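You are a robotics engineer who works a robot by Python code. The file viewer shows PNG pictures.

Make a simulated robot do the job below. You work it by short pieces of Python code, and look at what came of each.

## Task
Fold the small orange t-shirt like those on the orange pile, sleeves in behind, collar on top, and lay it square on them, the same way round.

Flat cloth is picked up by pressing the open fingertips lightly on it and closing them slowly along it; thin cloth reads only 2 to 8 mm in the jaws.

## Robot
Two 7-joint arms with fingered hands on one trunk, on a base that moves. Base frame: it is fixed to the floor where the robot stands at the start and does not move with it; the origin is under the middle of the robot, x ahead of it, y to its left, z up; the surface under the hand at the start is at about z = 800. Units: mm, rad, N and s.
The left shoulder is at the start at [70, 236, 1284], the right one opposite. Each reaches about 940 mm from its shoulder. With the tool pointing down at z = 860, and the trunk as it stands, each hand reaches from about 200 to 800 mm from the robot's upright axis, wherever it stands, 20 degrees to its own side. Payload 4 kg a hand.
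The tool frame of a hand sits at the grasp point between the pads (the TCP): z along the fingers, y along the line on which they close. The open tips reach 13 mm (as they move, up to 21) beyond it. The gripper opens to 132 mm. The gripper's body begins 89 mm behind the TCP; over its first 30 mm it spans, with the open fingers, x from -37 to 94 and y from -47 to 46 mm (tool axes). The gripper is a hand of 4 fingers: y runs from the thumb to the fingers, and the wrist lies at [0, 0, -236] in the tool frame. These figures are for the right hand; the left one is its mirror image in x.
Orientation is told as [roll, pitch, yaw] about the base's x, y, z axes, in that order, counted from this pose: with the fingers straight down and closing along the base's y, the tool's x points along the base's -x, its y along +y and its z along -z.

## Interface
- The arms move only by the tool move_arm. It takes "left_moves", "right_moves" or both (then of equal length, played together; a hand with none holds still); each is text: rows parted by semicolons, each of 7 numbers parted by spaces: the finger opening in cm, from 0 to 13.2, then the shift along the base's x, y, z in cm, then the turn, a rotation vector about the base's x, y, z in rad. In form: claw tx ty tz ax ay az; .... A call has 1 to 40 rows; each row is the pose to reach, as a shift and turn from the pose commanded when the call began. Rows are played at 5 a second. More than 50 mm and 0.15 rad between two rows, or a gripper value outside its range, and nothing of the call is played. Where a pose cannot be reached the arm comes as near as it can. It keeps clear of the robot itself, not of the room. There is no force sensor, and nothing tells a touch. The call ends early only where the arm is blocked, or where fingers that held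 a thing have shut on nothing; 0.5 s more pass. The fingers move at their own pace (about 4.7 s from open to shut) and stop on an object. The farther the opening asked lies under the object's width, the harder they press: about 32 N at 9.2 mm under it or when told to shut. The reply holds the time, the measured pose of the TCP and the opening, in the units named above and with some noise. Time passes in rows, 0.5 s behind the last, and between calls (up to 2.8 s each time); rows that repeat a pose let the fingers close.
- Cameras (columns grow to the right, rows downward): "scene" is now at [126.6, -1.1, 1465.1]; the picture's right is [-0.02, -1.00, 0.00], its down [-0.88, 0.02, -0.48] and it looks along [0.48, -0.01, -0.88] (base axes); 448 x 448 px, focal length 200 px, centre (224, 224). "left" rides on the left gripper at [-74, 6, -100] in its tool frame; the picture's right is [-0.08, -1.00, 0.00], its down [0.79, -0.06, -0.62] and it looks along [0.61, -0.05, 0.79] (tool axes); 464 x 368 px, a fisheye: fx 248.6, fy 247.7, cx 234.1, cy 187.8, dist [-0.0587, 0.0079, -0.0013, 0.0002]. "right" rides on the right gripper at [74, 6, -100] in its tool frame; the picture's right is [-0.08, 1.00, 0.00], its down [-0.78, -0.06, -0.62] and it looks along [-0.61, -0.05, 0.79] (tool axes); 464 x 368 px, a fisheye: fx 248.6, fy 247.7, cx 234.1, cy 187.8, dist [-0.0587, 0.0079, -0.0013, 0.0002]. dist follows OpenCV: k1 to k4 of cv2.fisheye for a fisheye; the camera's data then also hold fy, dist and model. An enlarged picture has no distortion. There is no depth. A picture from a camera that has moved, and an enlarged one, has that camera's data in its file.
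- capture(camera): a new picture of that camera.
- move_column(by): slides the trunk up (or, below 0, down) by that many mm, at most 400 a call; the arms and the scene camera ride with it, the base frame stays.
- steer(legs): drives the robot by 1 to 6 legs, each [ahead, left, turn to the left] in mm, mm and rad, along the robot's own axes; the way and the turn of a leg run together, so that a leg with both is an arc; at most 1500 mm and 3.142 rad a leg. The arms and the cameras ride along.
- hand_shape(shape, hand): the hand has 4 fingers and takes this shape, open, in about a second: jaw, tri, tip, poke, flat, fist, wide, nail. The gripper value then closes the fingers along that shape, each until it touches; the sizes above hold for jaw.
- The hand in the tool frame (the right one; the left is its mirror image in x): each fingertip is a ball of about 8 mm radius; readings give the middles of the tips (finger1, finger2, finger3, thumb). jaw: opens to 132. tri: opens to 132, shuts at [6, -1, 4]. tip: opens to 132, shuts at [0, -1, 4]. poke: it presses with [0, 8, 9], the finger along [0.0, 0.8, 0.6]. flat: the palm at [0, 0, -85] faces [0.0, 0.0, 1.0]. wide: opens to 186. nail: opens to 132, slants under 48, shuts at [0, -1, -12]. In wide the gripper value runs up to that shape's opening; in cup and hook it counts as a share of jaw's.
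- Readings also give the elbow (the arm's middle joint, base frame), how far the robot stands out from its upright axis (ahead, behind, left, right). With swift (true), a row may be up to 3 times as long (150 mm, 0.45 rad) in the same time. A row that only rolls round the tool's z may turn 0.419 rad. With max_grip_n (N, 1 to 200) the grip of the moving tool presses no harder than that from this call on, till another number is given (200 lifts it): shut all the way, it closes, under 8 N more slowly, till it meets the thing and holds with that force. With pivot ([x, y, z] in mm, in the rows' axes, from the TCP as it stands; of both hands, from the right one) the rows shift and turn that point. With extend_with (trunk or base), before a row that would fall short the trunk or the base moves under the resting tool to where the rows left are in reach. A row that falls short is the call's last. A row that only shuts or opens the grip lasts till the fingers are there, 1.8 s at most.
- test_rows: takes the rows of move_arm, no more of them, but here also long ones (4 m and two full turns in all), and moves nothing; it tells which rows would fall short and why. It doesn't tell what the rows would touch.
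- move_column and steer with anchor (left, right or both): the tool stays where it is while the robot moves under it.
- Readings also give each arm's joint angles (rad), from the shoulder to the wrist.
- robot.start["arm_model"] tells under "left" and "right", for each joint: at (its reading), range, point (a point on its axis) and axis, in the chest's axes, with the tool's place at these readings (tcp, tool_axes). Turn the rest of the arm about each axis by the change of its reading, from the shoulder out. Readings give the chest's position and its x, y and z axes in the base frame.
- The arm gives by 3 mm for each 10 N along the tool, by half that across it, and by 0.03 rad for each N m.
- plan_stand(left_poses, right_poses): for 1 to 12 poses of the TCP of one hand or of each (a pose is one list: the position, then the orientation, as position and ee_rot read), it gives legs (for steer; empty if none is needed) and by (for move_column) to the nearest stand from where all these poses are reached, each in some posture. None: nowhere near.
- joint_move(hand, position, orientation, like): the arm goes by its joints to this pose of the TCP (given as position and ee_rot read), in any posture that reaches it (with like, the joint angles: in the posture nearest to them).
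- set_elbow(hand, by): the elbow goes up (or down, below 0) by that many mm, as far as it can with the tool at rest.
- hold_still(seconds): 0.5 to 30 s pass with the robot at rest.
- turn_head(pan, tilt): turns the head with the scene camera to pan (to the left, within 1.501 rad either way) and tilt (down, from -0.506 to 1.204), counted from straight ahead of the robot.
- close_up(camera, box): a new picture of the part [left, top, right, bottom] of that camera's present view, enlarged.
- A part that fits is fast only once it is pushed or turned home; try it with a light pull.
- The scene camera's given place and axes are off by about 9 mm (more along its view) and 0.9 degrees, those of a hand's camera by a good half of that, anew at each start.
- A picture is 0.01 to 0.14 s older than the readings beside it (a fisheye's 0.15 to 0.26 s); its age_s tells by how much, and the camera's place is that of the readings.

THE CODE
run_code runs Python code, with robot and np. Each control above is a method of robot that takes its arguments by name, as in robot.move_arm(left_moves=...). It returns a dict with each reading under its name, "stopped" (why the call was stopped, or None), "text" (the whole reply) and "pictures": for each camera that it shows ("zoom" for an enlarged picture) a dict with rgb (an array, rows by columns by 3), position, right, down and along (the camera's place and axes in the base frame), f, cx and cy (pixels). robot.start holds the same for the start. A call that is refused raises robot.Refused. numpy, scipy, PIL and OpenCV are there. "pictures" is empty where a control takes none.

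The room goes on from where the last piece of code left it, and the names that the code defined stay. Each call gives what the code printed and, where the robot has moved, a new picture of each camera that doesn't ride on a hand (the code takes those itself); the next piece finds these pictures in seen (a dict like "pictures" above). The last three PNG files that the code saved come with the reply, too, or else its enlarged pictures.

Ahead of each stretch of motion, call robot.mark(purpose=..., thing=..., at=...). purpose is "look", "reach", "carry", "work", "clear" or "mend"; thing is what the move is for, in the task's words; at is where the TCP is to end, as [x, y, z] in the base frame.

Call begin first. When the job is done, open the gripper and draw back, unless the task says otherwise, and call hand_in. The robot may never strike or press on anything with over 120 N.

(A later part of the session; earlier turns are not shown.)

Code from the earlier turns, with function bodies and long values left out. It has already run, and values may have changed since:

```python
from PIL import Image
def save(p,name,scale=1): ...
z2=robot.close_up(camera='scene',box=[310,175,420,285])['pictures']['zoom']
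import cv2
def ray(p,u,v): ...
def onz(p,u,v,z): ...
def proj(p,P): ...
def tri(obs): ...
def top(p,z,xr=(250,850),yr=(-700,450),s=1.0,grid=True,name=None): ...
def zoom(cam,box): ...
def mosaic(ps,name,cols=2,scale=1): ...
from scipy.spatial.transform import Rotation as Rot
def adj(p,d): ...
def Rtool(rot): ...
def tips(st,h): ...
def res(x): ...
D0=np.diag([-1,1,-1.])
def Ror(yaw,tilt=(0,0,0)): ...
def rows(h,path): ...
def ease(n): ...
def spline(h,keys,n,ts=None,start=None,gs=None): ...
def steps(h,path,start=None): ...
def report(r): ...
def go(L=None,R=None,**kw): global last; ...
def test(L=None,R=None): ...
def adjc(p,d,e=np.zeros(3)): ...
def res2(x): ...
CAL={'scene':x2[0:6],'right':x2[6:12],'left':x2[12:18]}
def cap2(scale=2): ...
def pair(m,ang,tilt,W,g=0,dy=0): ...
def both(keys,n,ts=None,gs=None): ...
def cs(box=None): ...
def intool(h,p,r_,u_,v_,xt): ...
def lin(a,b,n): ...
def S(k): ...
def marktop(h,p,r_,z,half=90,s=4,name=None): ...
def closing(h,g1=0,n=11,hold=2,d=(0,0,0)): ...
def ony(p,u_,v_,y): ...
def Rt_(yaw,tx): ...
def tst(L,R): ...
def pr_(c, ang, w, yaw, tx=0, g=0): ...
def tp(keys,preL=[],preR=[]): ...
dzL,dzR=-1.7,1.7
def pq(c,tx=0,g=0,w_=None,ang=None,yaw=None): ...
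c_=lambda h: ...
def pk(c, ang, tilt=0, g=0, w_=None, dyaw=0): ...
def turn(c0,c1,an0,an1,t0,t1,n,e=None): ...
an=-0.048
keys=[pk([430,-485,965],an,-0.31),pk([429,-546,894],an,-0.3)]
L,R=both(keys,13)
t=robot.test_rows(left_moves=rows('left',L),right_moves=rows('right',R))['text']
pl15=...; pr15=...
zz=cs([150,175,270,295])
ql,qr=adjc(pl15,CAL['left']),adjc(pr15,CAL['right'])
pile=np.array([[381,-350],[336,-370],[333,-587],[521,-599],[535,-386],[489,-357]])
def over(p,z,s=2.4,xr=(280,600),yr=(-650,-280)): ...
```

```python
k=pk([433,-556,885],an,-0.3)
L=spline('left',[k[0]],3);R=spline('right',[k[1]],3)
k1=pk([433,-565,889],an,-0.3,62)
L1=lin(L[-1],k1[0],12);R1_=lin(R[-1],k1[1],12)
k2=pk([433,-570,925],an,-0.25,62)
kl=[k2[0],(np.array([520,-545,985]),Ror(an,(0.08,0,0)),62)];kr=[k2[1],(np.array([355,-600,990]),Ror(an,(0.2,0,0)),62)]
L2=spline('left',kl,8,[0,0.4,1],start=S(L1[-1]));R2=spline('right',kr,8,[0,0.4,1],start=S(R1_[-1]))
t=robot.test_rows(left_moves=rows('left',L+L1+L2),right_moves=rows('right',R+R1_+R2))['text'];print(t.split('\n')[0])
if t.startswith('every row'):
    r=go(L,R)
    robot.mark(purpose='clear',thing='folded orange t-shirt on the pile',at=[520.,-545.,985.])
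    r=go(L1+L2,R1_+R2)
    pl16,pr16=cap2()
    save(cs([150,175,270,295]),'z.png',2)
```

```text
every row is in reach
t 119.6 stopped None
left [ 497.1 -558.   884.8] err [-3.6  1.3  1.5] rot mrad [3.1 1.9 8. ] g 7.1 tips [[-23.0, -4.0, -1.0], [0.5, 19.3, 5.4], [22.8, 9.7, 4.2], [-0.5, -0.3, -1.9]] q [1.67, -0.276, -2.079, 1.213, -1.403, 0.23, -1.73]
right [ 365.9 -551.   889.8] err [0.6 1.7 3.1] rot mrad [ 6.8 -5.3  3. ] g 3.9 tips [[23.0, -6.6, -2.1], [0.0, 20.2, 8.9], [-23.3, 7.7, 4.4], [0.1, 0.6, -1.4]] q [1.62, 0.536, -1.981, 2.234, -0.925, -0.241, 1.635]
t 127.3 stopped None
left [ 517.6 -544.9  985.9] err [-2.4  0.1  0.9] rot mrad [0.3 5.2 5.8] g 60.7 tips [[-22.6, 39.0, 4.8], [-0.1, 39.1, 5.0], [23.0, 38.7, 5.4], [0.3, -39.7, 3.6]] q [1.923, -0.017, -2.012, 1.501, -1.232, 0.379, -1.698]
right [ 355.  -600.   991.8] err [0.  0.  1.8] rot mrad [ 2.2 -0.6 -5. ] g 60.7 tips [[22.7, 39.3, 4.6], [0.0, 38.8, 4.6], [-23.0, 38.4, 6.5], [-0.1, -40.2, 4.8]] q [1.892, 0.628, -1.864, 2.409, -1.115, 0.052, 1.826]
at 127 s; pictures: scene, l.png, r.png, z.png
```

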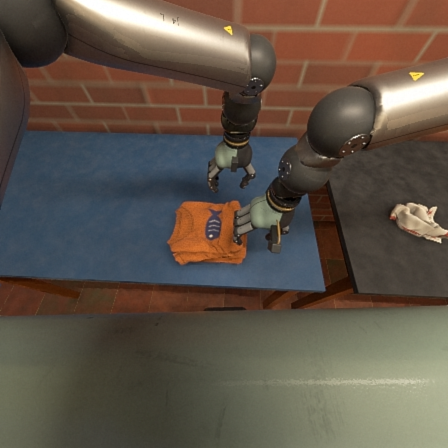

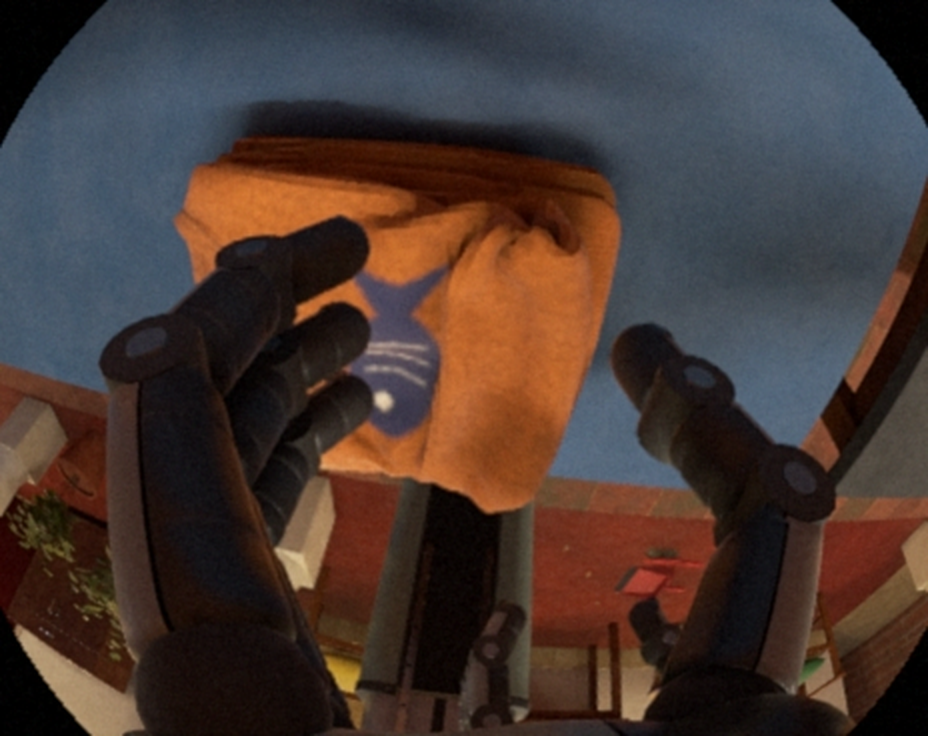

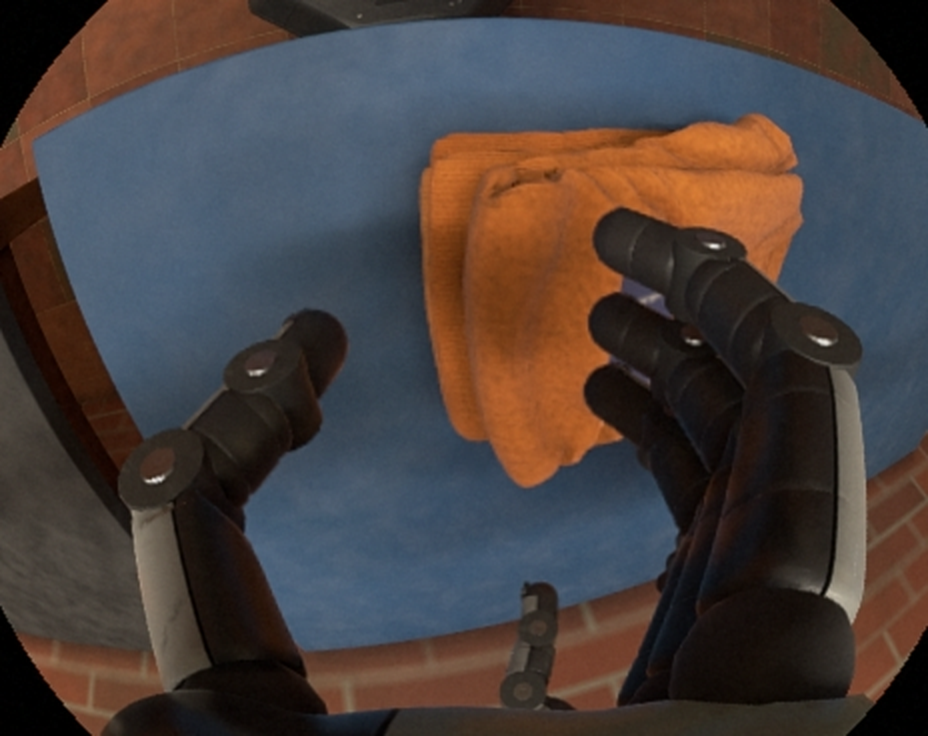

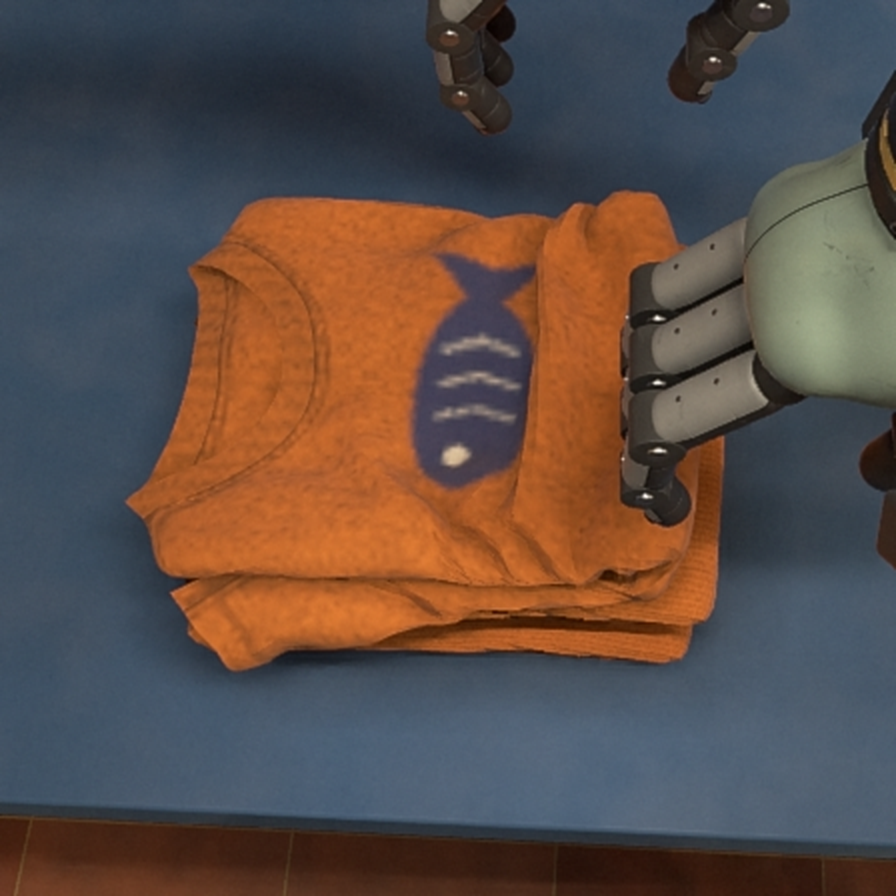

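```python
zz=cs([150,175,270,295]);ql,qr=adjc(pl16,CAL['left']),adjc(pr16,CAL['right'])
print('eye',tri([(zz,454/2,455/2),(ql,384/2,401/2)]))
print('far fold corner',tri([(zz,632/2,192/2),(qr,528/2,487/2),(ql,552/2,228/2)]))
print('far bump',tri([(zz,578/2,204/2),(qr,572/2,464/2),(ql,500/2,224/2)]))
print('near fold',tri([(zz,612/2,575/2),(qr,552/2,175/2)]))
print('near fold corner',tri([(zz,672/2,565/2),(qr,495/2,190/2),(ql,495/2,510/2)]))
print('hem corner',tri([(zz,234/2,671/2),(qr,758/2,114/2)]))
print('near shoulder',tri([(zz,163/2,572/2),(qr,800/2,177/2)]))
print('near collar',tri([(zz,126/2,501/2),(qr,803/2,218/2)]))
print('tail',tri([(zz,434/2,254/2),(ql,356/2,270/2)]))
Image.fromarray(over(zz,882)).save('t1.png')
save(zoom('left',[190,70,330,270]),'a.png',2);save(zoom('right',[200,45,410,255]),'b.png',2)
```

```text
eye (array([ 402.1, -485.5,  883.7]), [3.2, 3.2])
far fold corner (array([ 520.3, -564.3,  907.4]), [2.4, 1.0, 1.5])
far bump (array([ 516.9, -539.7,  902.6]), [1.8, 4.4, 6.2])
near fold (array([ 338. , -546.1,  908.6]), [0.1, 0.1])
near fold corner (array([ 341.8, -565.5,  906.4]), [4.3, 3.6, 7.8])
hem corner (array([ 318.2, -391.9,  861.6]), [0.2, 0.2])
near shoulder (array([ 355.6, -362.4,  876.2]), [0.4, 0.4])
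near collar (array([ 391.2, -340.1,  865.5]), [1.6, 1.6])
tail (array([ 492.1, -478.9,  899.5]), [5.6, 5.6])
at 127 s; pictures: t1.png, a.png, b.png
```

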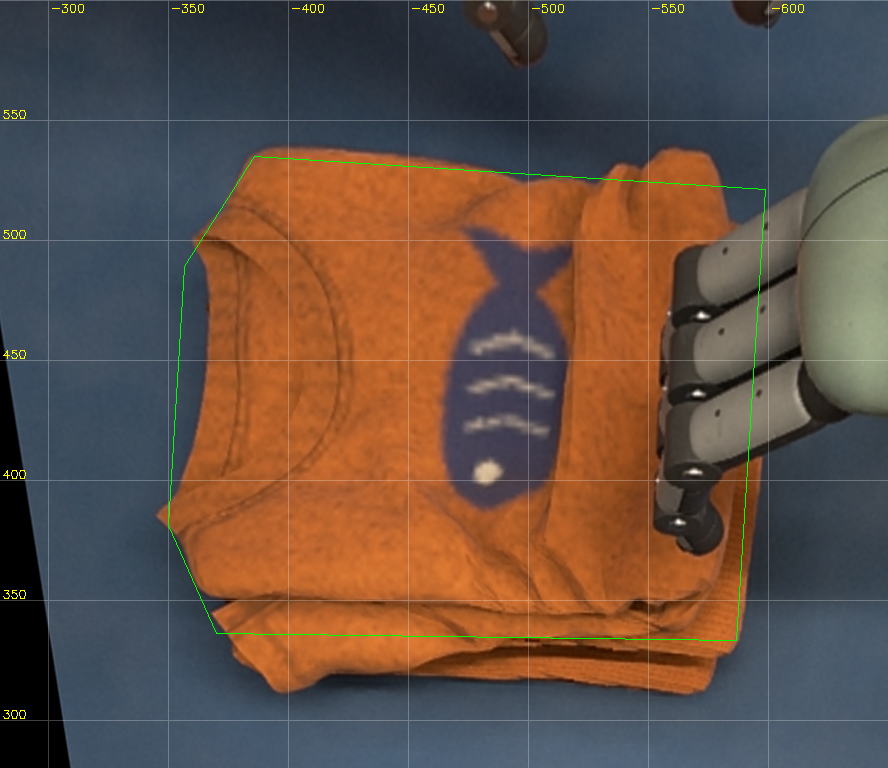

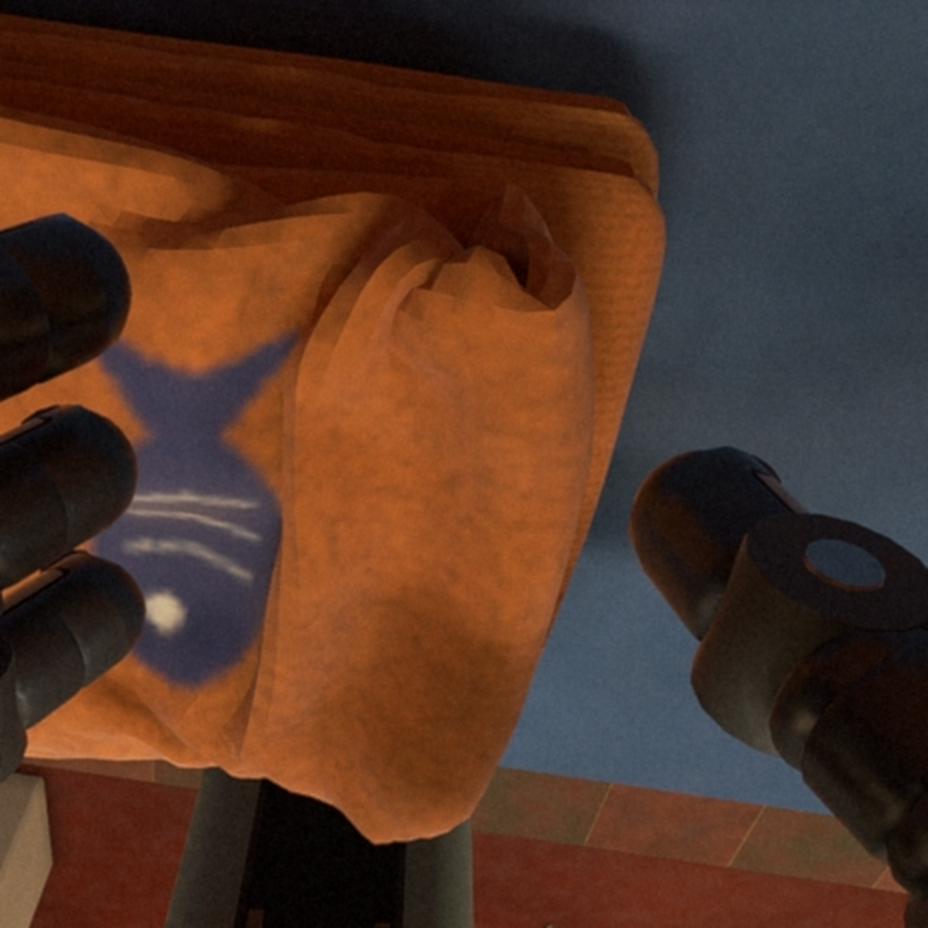

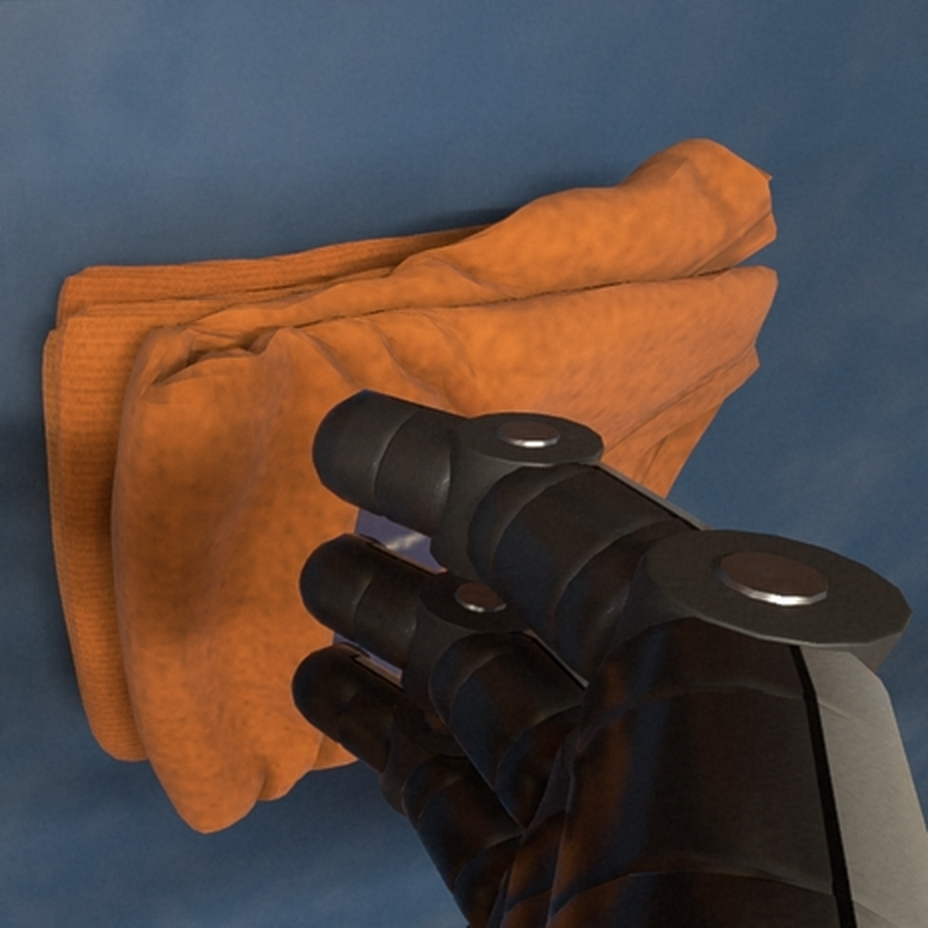

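```python
robot.mark(purpose='work',thing='folded orange t-shirt: smooth the fold end flat',at=[496.,-617.,883.])
w=134
def fk(yf,zb,tl_=-0.12):
    # yf, zb: place of the three fingertips' undersides
    R_=Rot.from_rotvec([-tl_,0,0]).as_matrix()@D0
    off=R_@np.array([0,39,5.])
    return pk([430,yf-off[1],zb+8-off[2]],an,tl_,62)
keys=[fk(-530,925),fk(-538,892),fk(-556,873),fk(-577,871),fk(-586,885),fk(-588,930)]
ts=[0,0.25,0.42,0.58,0.74,0.84,1]
L,R=both(keys,20,ts)
t=robot.test_rows(left_moves=rows('left',L),right_moves=rows('right',R))['text'];print(t.split('\n')[0])
for k in keys: print(k[0][0],k[1][0])
```

```text
(np.float64(13.7), np.float64(0.009)) (np.float64(13.8), np.float64(0.018))
every row is in reach
[ 497.4 -572.6  931.6] [ 362.6 -566.1  935. ]
[ 497.4 -580.6  898.6] [ 362.6 -574.1  902. ]
[ 497.4 -598.6  879.6] [ 362.6 -592.1  883. ]
[ 497.4 -619.6  877.6] [ 362.6 -613.1  881. ]
[ 497.4 -628.6  891.6] [ 362.6 -622.1  895. ]
[ 497.4 -630.6  936.6] [ 362.6 -624.1  940. ]
at 127 s; pictures: scene
```

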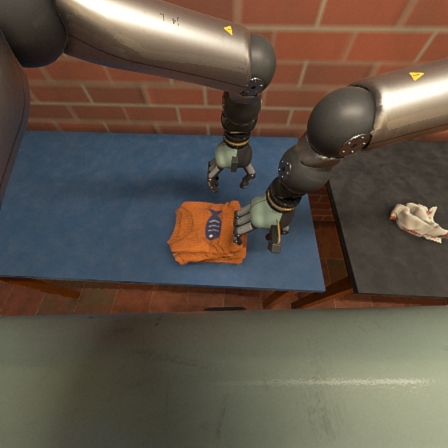

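```python
r=go(L,R)
pl17,pr17=cap2()
zz=cs([150,175,270,295]);save(zz,'z.png',2)
```

```text
t 131.6 stopped None
left [ 494.3 -629.9  937.1] err [-3.1  0.7  0.5] rot mrad [-1.  0.  8.] g 61.4 tips [[-22.6, 39.0, 4.8], [-0.1, 39.1, 5.0], [23.0, 38.7, 5.4], [0.3, -39.7, 3.6]] q [1.803, -0.29, -2.023, 1.253, -1.262, 0.358, -1.655]
right [ 362.4 -623.4  941.5] err [-0.2  0.7  1.5] rot mrad [ 5.9 -2.3 -3. ] g 61.4 tips [[22.7, 39.3, 4.6], [0.0, 38.8, 4.6], [-23.0, 39.5, 5.1], [-0.1, -40.2, 4.8]] q [1.827, 0.593, -1.979, 2.351, -1.115, -0.059, 1.758]
at 132 s; pictures: scene, l.png, r.png, z.png
```

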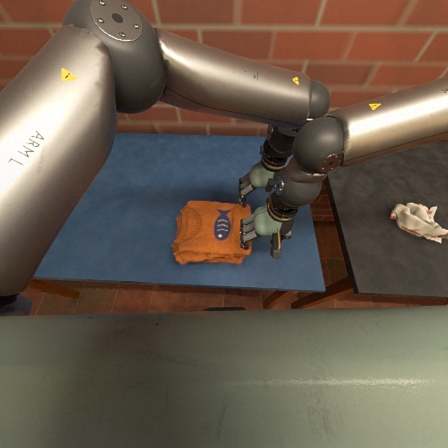

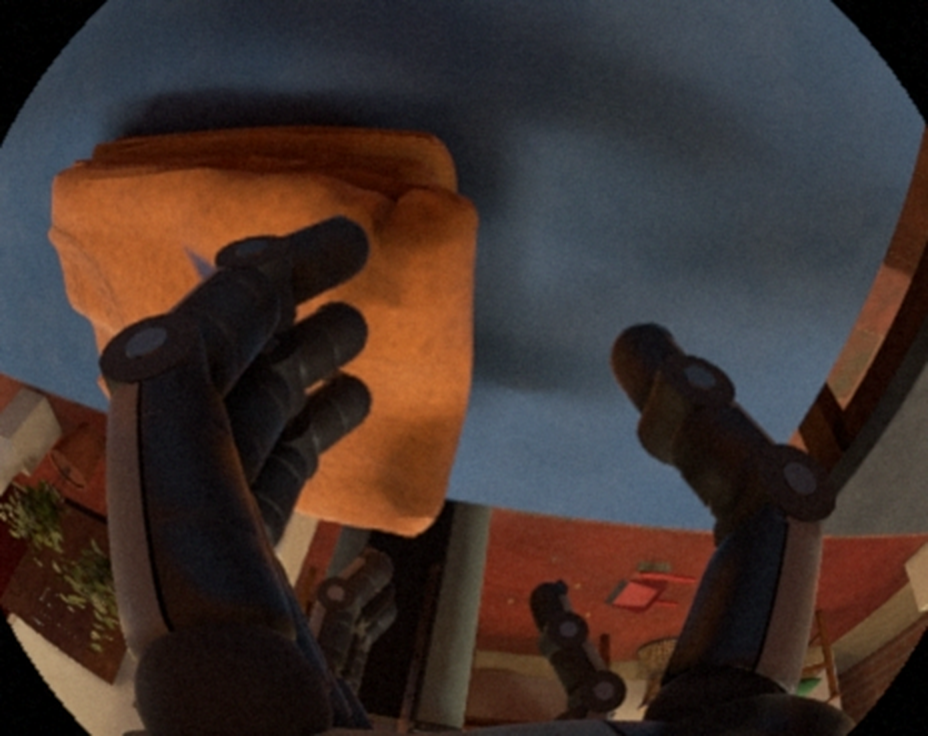

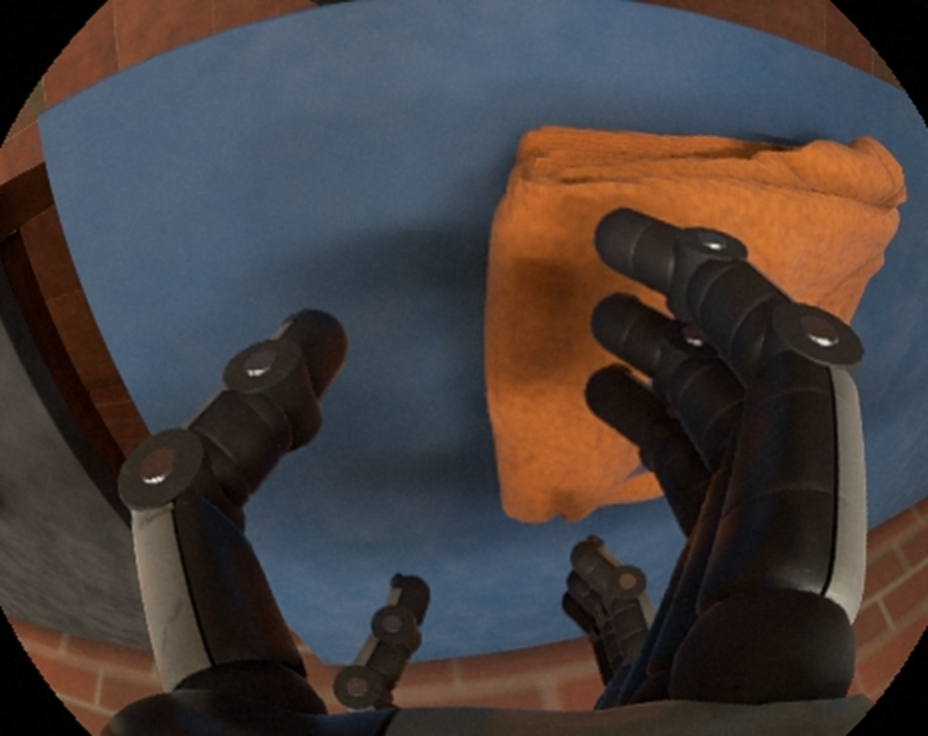

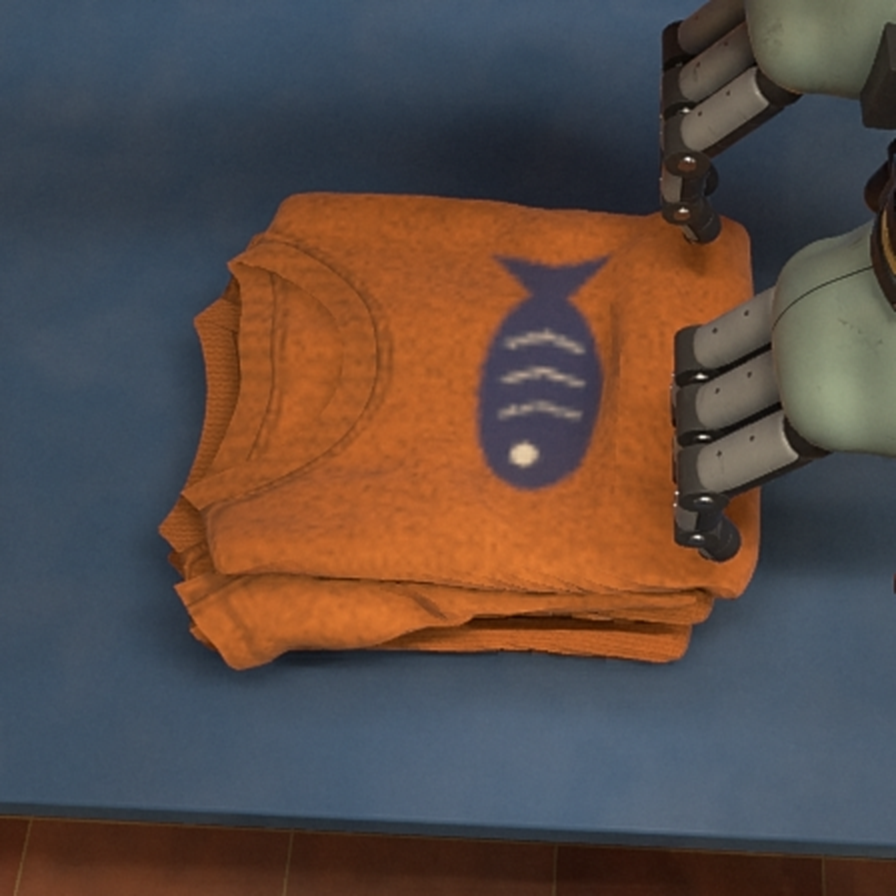

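```python
ql,qr=adjc(pl17,CAL['left']),adjc(pr17,CAL['right'])
print('far fold corner',tri([(zz,744/2,225/2),(ql,472/2,203/2),(qr,510/2,518/2)]))
print('near fold corner',tri([(zz,742/2,594/2),(qr,505/2,200/2),(ql,422/2,534/2)]))
print('far shoulder',tri([(zz,289/2,196/2),(ql,56/2,178/2)]))
print('far collar',tri([(zz,227/2,264/2),(ql,48/2,233/2)]))
print('near collar',tri([(zz,181/2,492/2),(qr,885/2,262/2)]))
print('near shoulder',tri([(zz,220/2,571/2),(qr,897/2,209/2)]))
print('hem corner',tri([(zz,236/2,670/2),(qr,863/2,137/2)]))
print('tail',tri([(zz,493/2,255/2),(ql,184/2,246/2)]))
print('pile collar tips',onz(zz,158/2,530/2,853),onz(zz,194/2,321/2,853))
Image.fromarray(over(zz,880)).save('t1.png')
save(zoom('left',[20,55,250,200]),'a.png',2);save(zoom('right',[235,55,455,190]),'b.png',2)
```

```text
far fold corner (array([ 514. , -614.7,  886. ]), [0.8, 4.8, 4.1])
near fold corner (array([ 337.8, -600.9,  892.2]), [4.0, 3.5, 1.5])
far shoulder (array([ 536.7, -405. ,  881.3]), [2.5, 2.5])
far collar (array([ 503.9, -377.3,  876.4]), [1.5, 1.5])
near collar (array([ 392.9, -365.4,  871.9]), [0.4, 0.4])
near shoulder (array([ 351.1, -388.9,  887.2]), [0.1, 0.1])
hem corner (array([ 320.1, -391.8,  856.2]), [0.4, 0.4])
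tail (array([ 496.9, -501. ,  889.5]), [2.2, 2.2])
pile collar tips [ 384. -352.  853.] [ 489.3 -357.6  853. ]
at 132 s; pictures: t1.png, a.png, b.png
```

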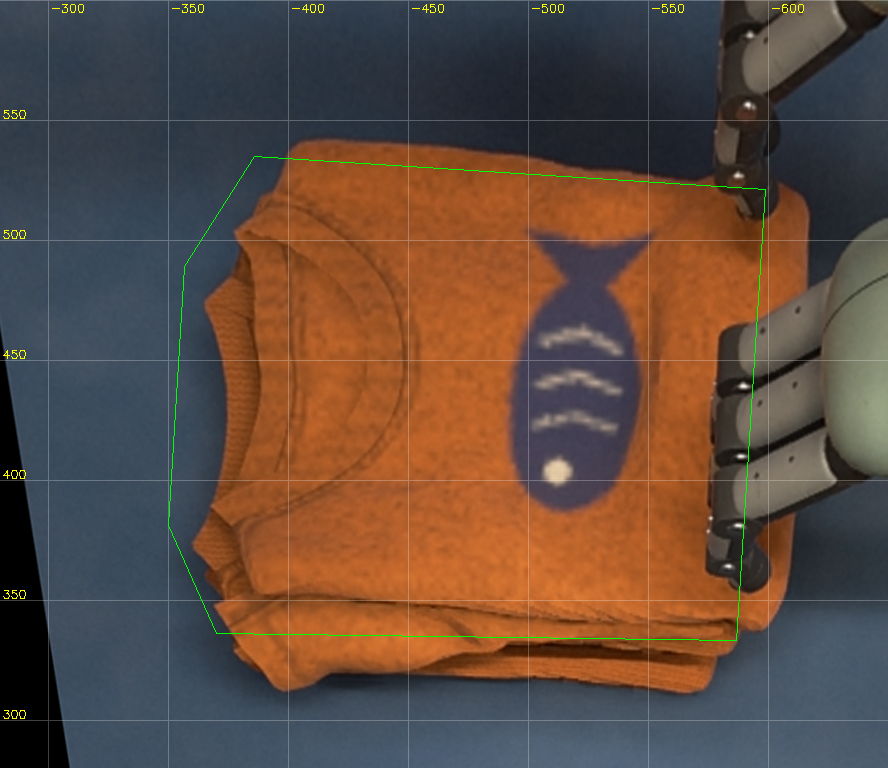

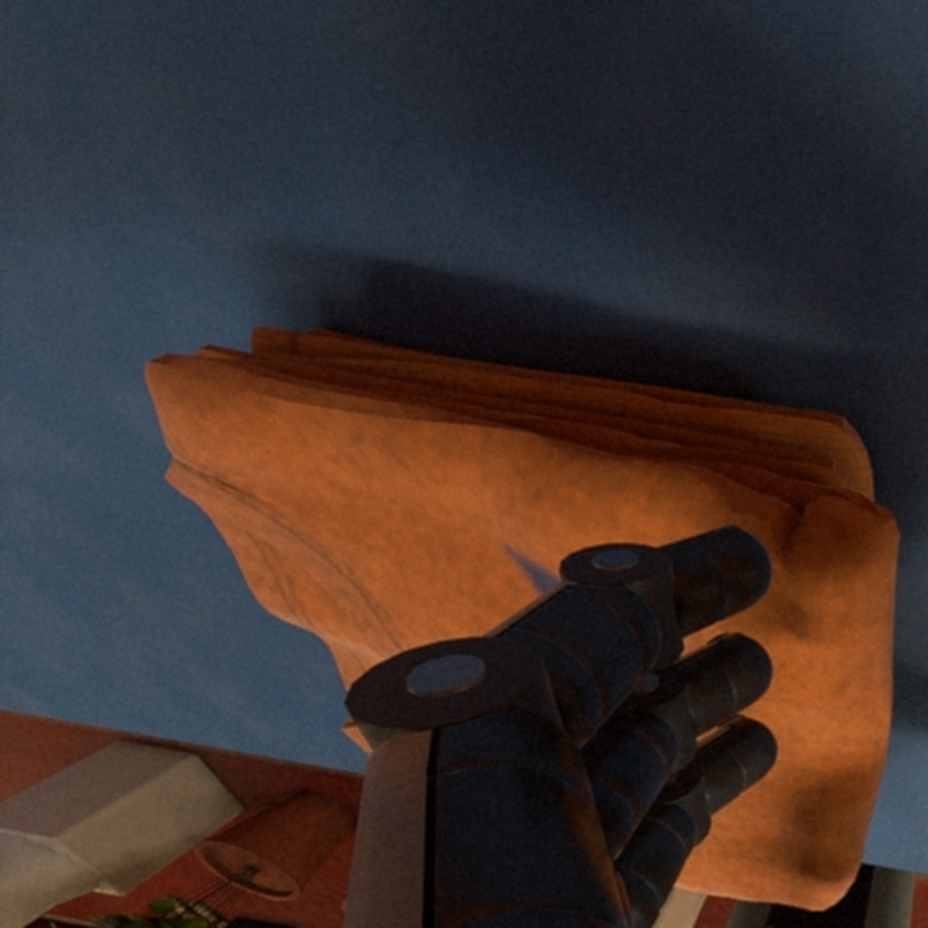

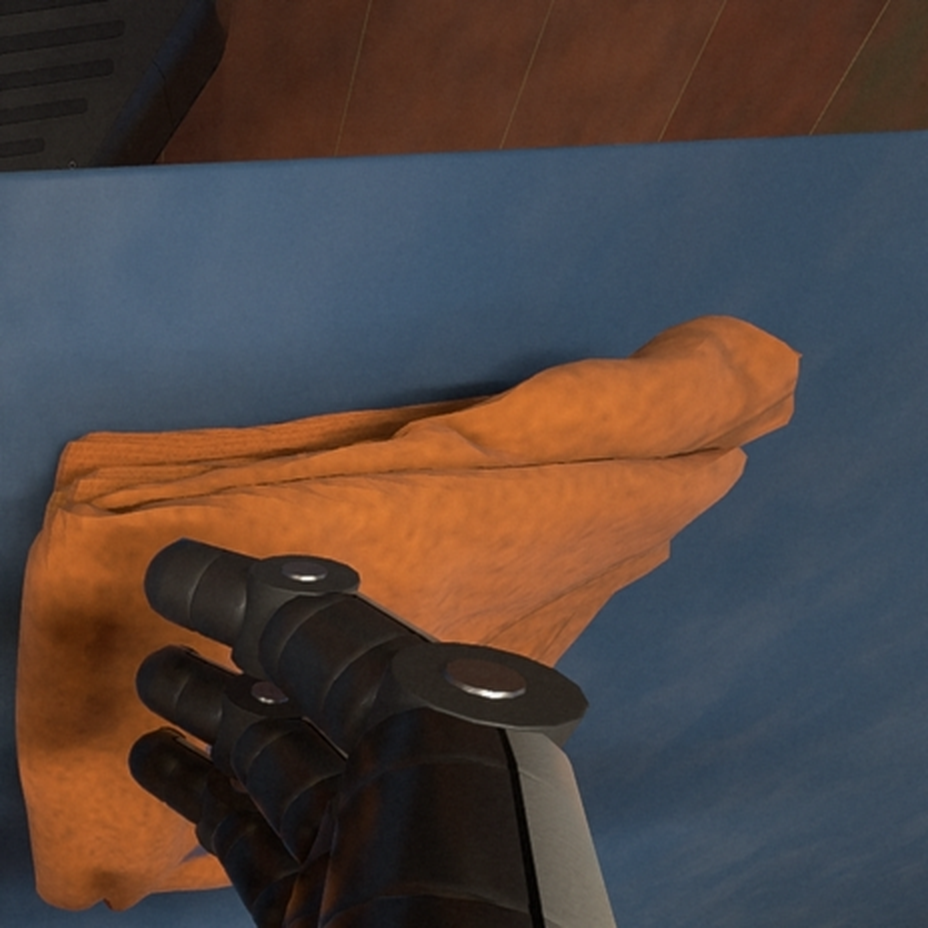

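```python
robot.mark(purpose='work',thing='folded orange t-shirt: square the collar end on the pile',at=[432.,-478.,899.])
Rn=Ror(an,(-0.35,0,0))
def fl(x_,y_,zb):
    off=Rn.as_matrix()@D0@np.array([0,39,5.]);return (np.array([x_+2.5,y_,zb+8+dzL])-off,Rn,62)
kl=[(np.array([470,-545,965.]),Ror(an,(-0.15,0,0)),62),fl(445,-463,915),fl(444,-460,884),fl(443,-458,874),fl(433,-444,874),fl(432,-443,892),fl(432,-440,930)]
L=spline('left',kl,26,[0,0.17,0.38,0.5,0.58,0.76,0.86,1])
R=spline('right',[(np.array([360,-690,1000.]),Ror(an,(0.06,0,0)),100),(np.array([380,-760,1060.]),Ror(an),132)],18,[0,0.5,1]);R+=[R[-1]]*8
print(steps('left',L),steps('right',R),[k[0] for k in kl])
t=robot.test_rows(left_moves=rows('left',L),right_moves=rows('right',R))['text'];print(t.split('\n')[0])
if t.startswith('every row'):
    r=go(L,R)
    pl18,pr18=cap2()
    zz=cs([150,175,270,295]);save(zz,'z.png',2)
```

```text
(np.float64(17.6), np.float64(0.06)) (np.float64(14.1), np.float64(0.009)) [array([ 470., -545.,  965.]), array([ 445.6, -497.9,  939.4]), array([ 444.6, -494.9,  908.4]), array([ 443.6, -492.9,  898.4]), array([ 433.6, -478.9,  898.4]), array([ 432.6, -477.9,  916.4]), array([ 432.6, -474.9,  954.4])]
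every row is in reach
t 137.2 stopped None
left [ 429.5 -473.4  955.1] err [-3.1  1.5  0.7] rot mrad [-1.1  5.5  5.1] g 61.4 tips [[-22.6, 39.0, 4.8], [-0.1, 39.1, 5.0], [23.0, 38.7, 5.4], [0.3, -39.7, 3.6]] q [1.773, 0.639, -1.932, 2.133, -0.934, 0.049, -1.71]
right [ 380.1 -759.6 1061.9] err [0.1 0.4 1.9] rot mrad [ 6.7 -5.3 -1. ] g 131.8 tips [[22.6, 73.9, 4.7], [0.1, 73.8, 5.1], [-23.1, 74.1, 4.8], [0.4, -76.0, 4.1]] q [2.293, 0.929, -2.065, 2.407, -1.326, 0.347, 1.47]
at 137 s; pictures: scene, l.png, r.png, z.png
```

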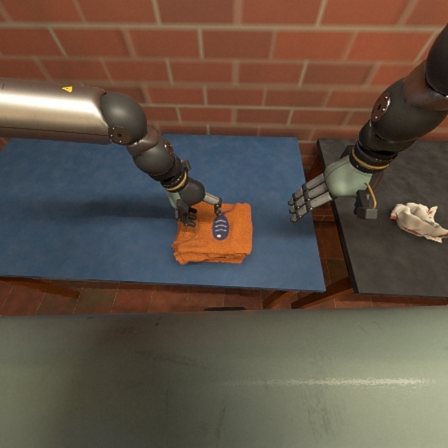

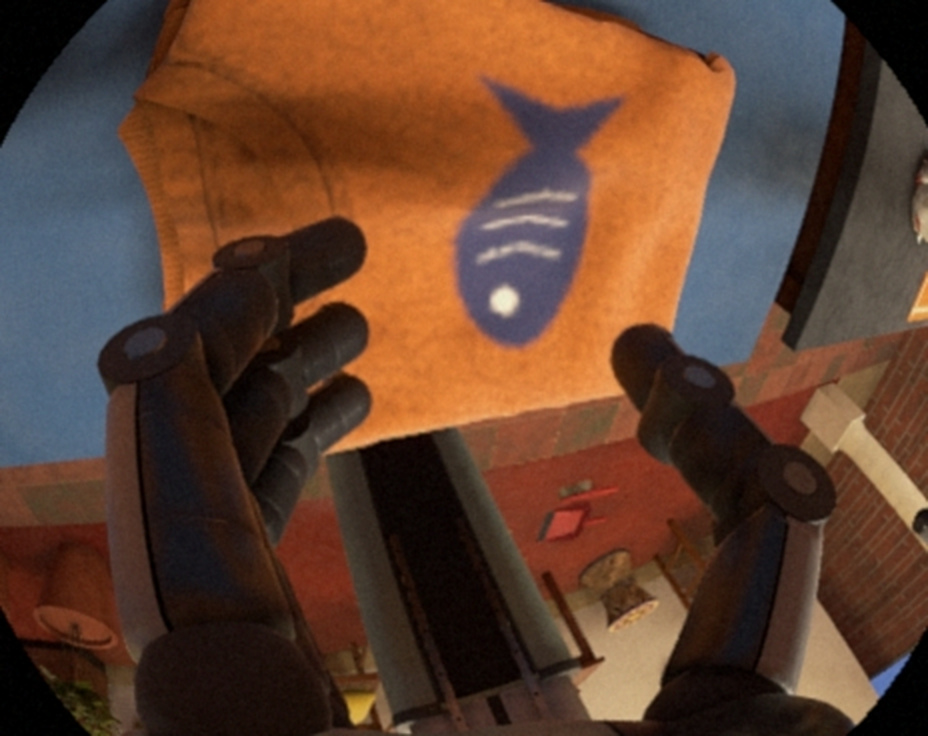

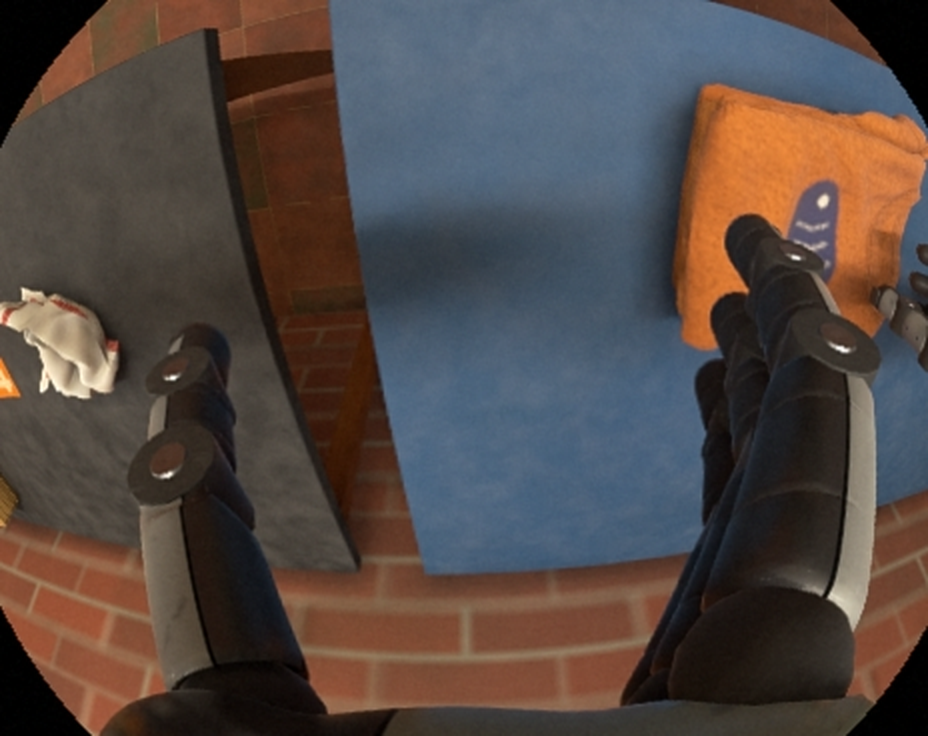

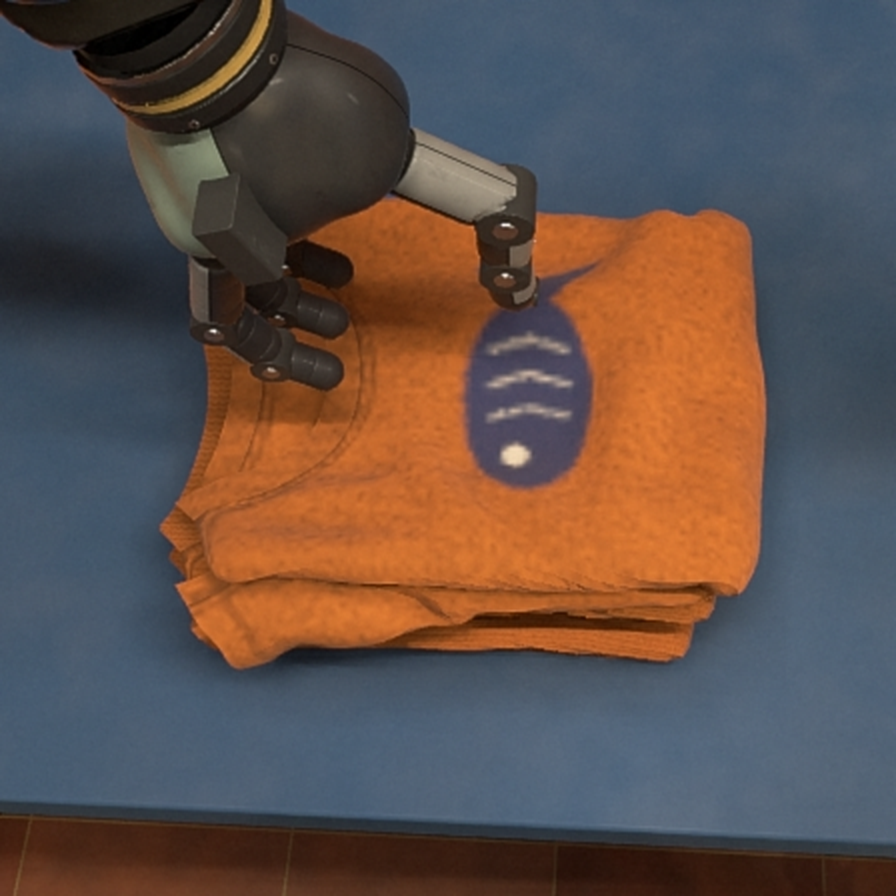

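```python
robot.mark(purpose='clear',thing='folded orange t-shirt on the pile',at=[450.,-270.,1050.])
L=spline('left',[(np.array([440,-400,1005.]),Ror(an,(-0.2,0,0)),100),(np.array([450,-270,1050.]),Ror(an),132)],14,[0,0.4,1])
print(steps('left',L))
r=go(L,None)
pl19,pr19=cap2()
zz=cs([160,180,265,285]);save(zz,'z.png',2)
Image.fromarray(over(zz,878)).save('t1.png')
save(zoom('left',[280,10,450,170]),'a.png',2)
```

```text
(np.float64(22.5), np.float64(0.036))
t 141.0 stopped None
left [ 446.9 -269.4 1050.4] err [-3.1  0.6  0.4] rot mrad [-3.9  2.2  5. ] g 131.6 tips [[-23.2, 74.0, 5.5], [0.3, 74.3, 5.8], [23.0, 74.2, 4.5], [-0.2, -76.3, 4.3]] q [2.222, 0.853, -2.128, 2.147, -1.307, 0.323, -1.969]
right [ 380.2 -759.1 1061.9] err [0.2 0.9 1.9] rot mrad [ 4.8 -5.2 -1. ] g 131.8 tips [[22.6, 73.9, 4.7], [0.1, 73.8, 5.1], [-23.1, 74.1, 4.8], [0.4, -76.0, 4.1]] q [2.292, 0.927, -2.066, 2.405, -1.325, 0.346, 1.47]
at 141 s; pictures: scene, z.png, t1.png, a.png
```

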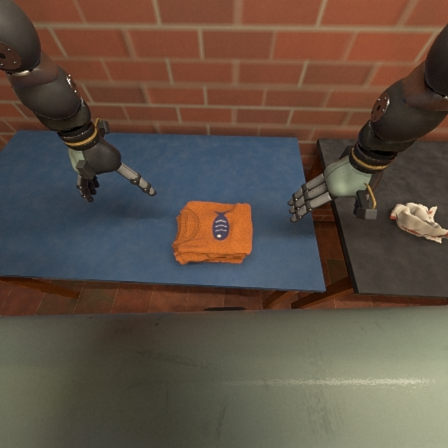

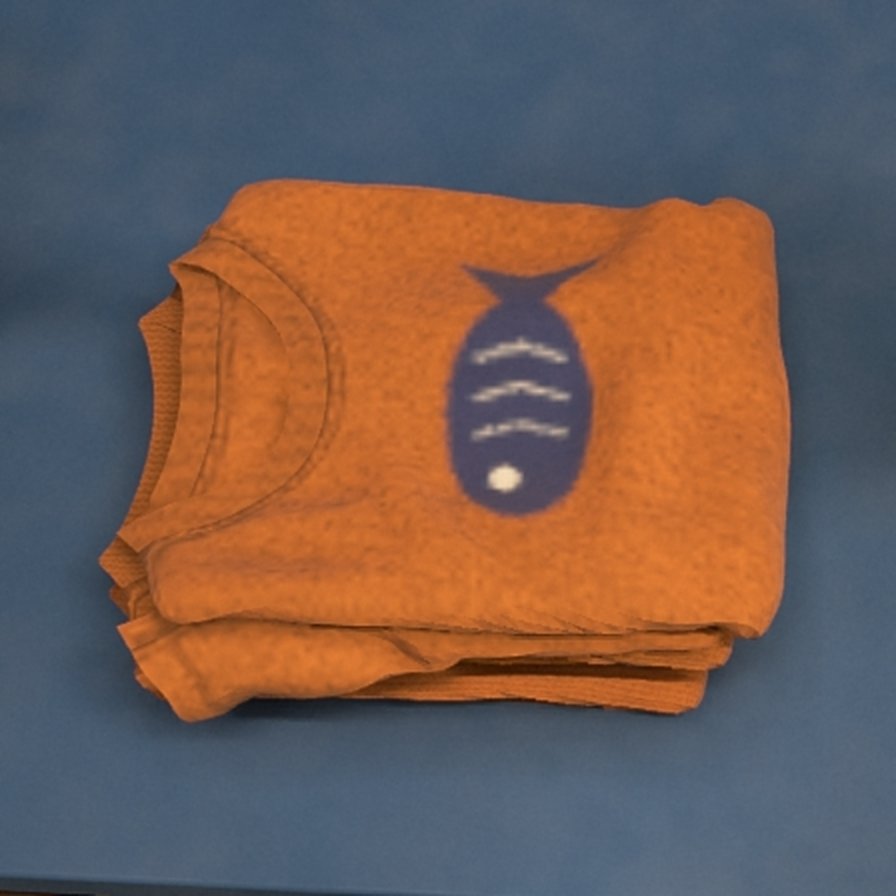

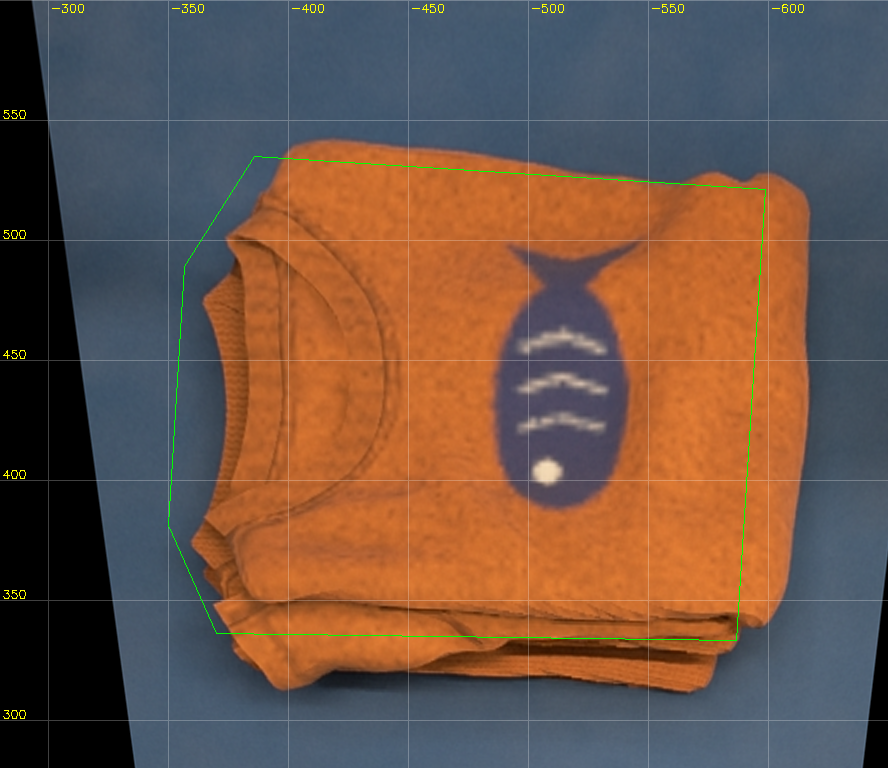

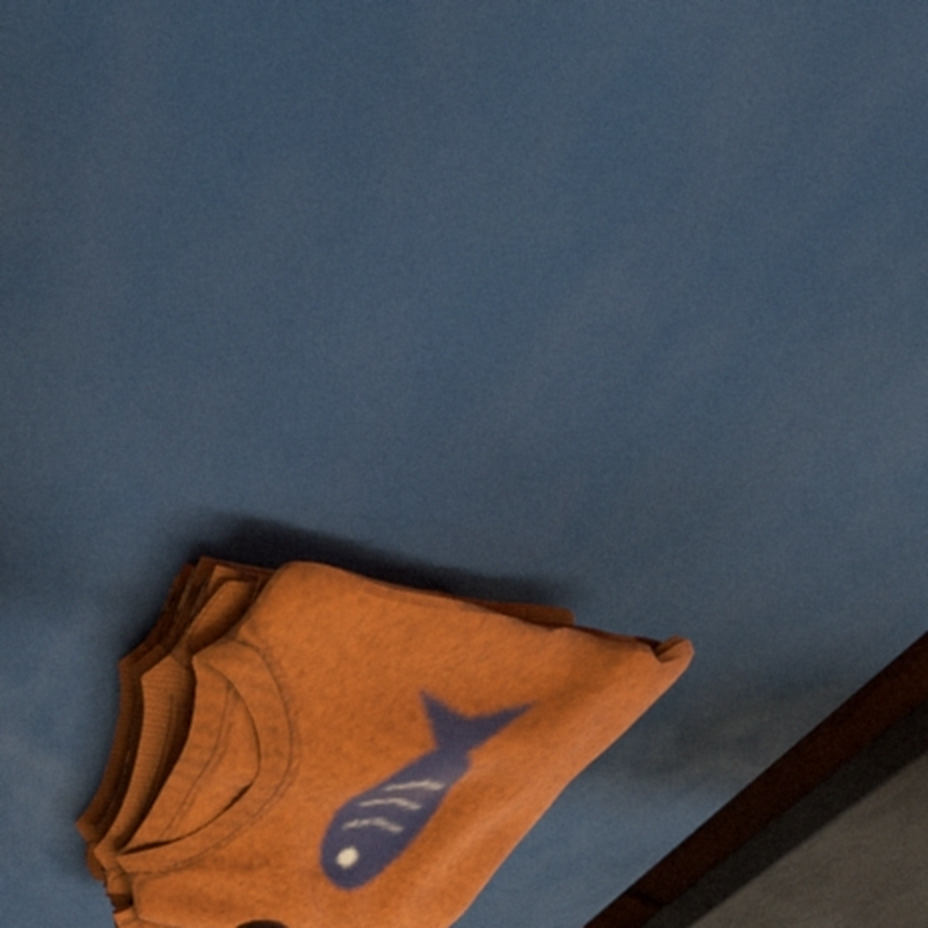

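```python
zz=cs([160,180,265,285]);ql,qr=adjc(pl19,CAL['left']),adjc(pr19,CAL['right'])
a=adjc(zoom('left',[280,10,450,170]),CAL['left'])
print('far collar',tri([(zz,167/2,267/2),(a,192/2,657/2)]))
print('near collar',tri([(zz,116/2,536/2),(a,117/2,855/2)]))
print('far shoulder',tri([(zz,250/2,185/2),(a,285/2,565/2)]))
print('far fold',tri([(zz,765/2,212/2),(a,692/2,645/2)]))
print('pile top far collar',tri([(zz,138/2,322/2),(a,141/2,678/2)]))
print('pile bottom far collar',onz(a,118/2,661/2,822),onz(adjc(z2,CAL['scene']),34,184,822))
print('pile bottom near collar',onz(a,76/2,823/2,822),onz(adjc(z2,CAL['scene']),57,289,822))
print('pile bottom near fold',onz(zz,702/2,708/2,818),onz(adjc(z2,CAL['scene']),364,343,818))
print('pile top near fold',onz(zz,728/2,662/2,852))
print('fold mid',onz(zz,790/2,430/2,878),'near',onz(zz,770/2,630/2,882))
b=zoom('right',[325,25,464,190]);save(b,'a.png',2)
```

```text
far collar (array([ 500.8, -374.4,  878.8]), [1.4, 1.4])
near collar (array([ 388.5, -365. ,  870.6]), [2.9, 2.9])
far shoulder (array([ 537.7, -404.6,  880.5]), [0.1, 0.1])
far fold (array([ 516.9, -613.6,  883.7]), [0.2, 0.2])
pile top far collar (array([ 488.9, -358.9,  856. ]), [1.2, 1.2])
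pile bottom far collar [ 494.7 -354.4  822. ] [ 483.9 -346.   822. ]
pile bottom near collar [ 392.5 -348.3  822. ] [ 383.4 -340.1  822. ]
pile bottom near fold [ 332.8 -581.2  818. ] [ 332.1 -576.2  818. ]
pile top near fold [ 339.2 -588.8  852. ]
fold mid [ 421.2 -615.8  878. ] near [ 340.2 -601.2  882. ]
at 141 s; pictures: a.png
```

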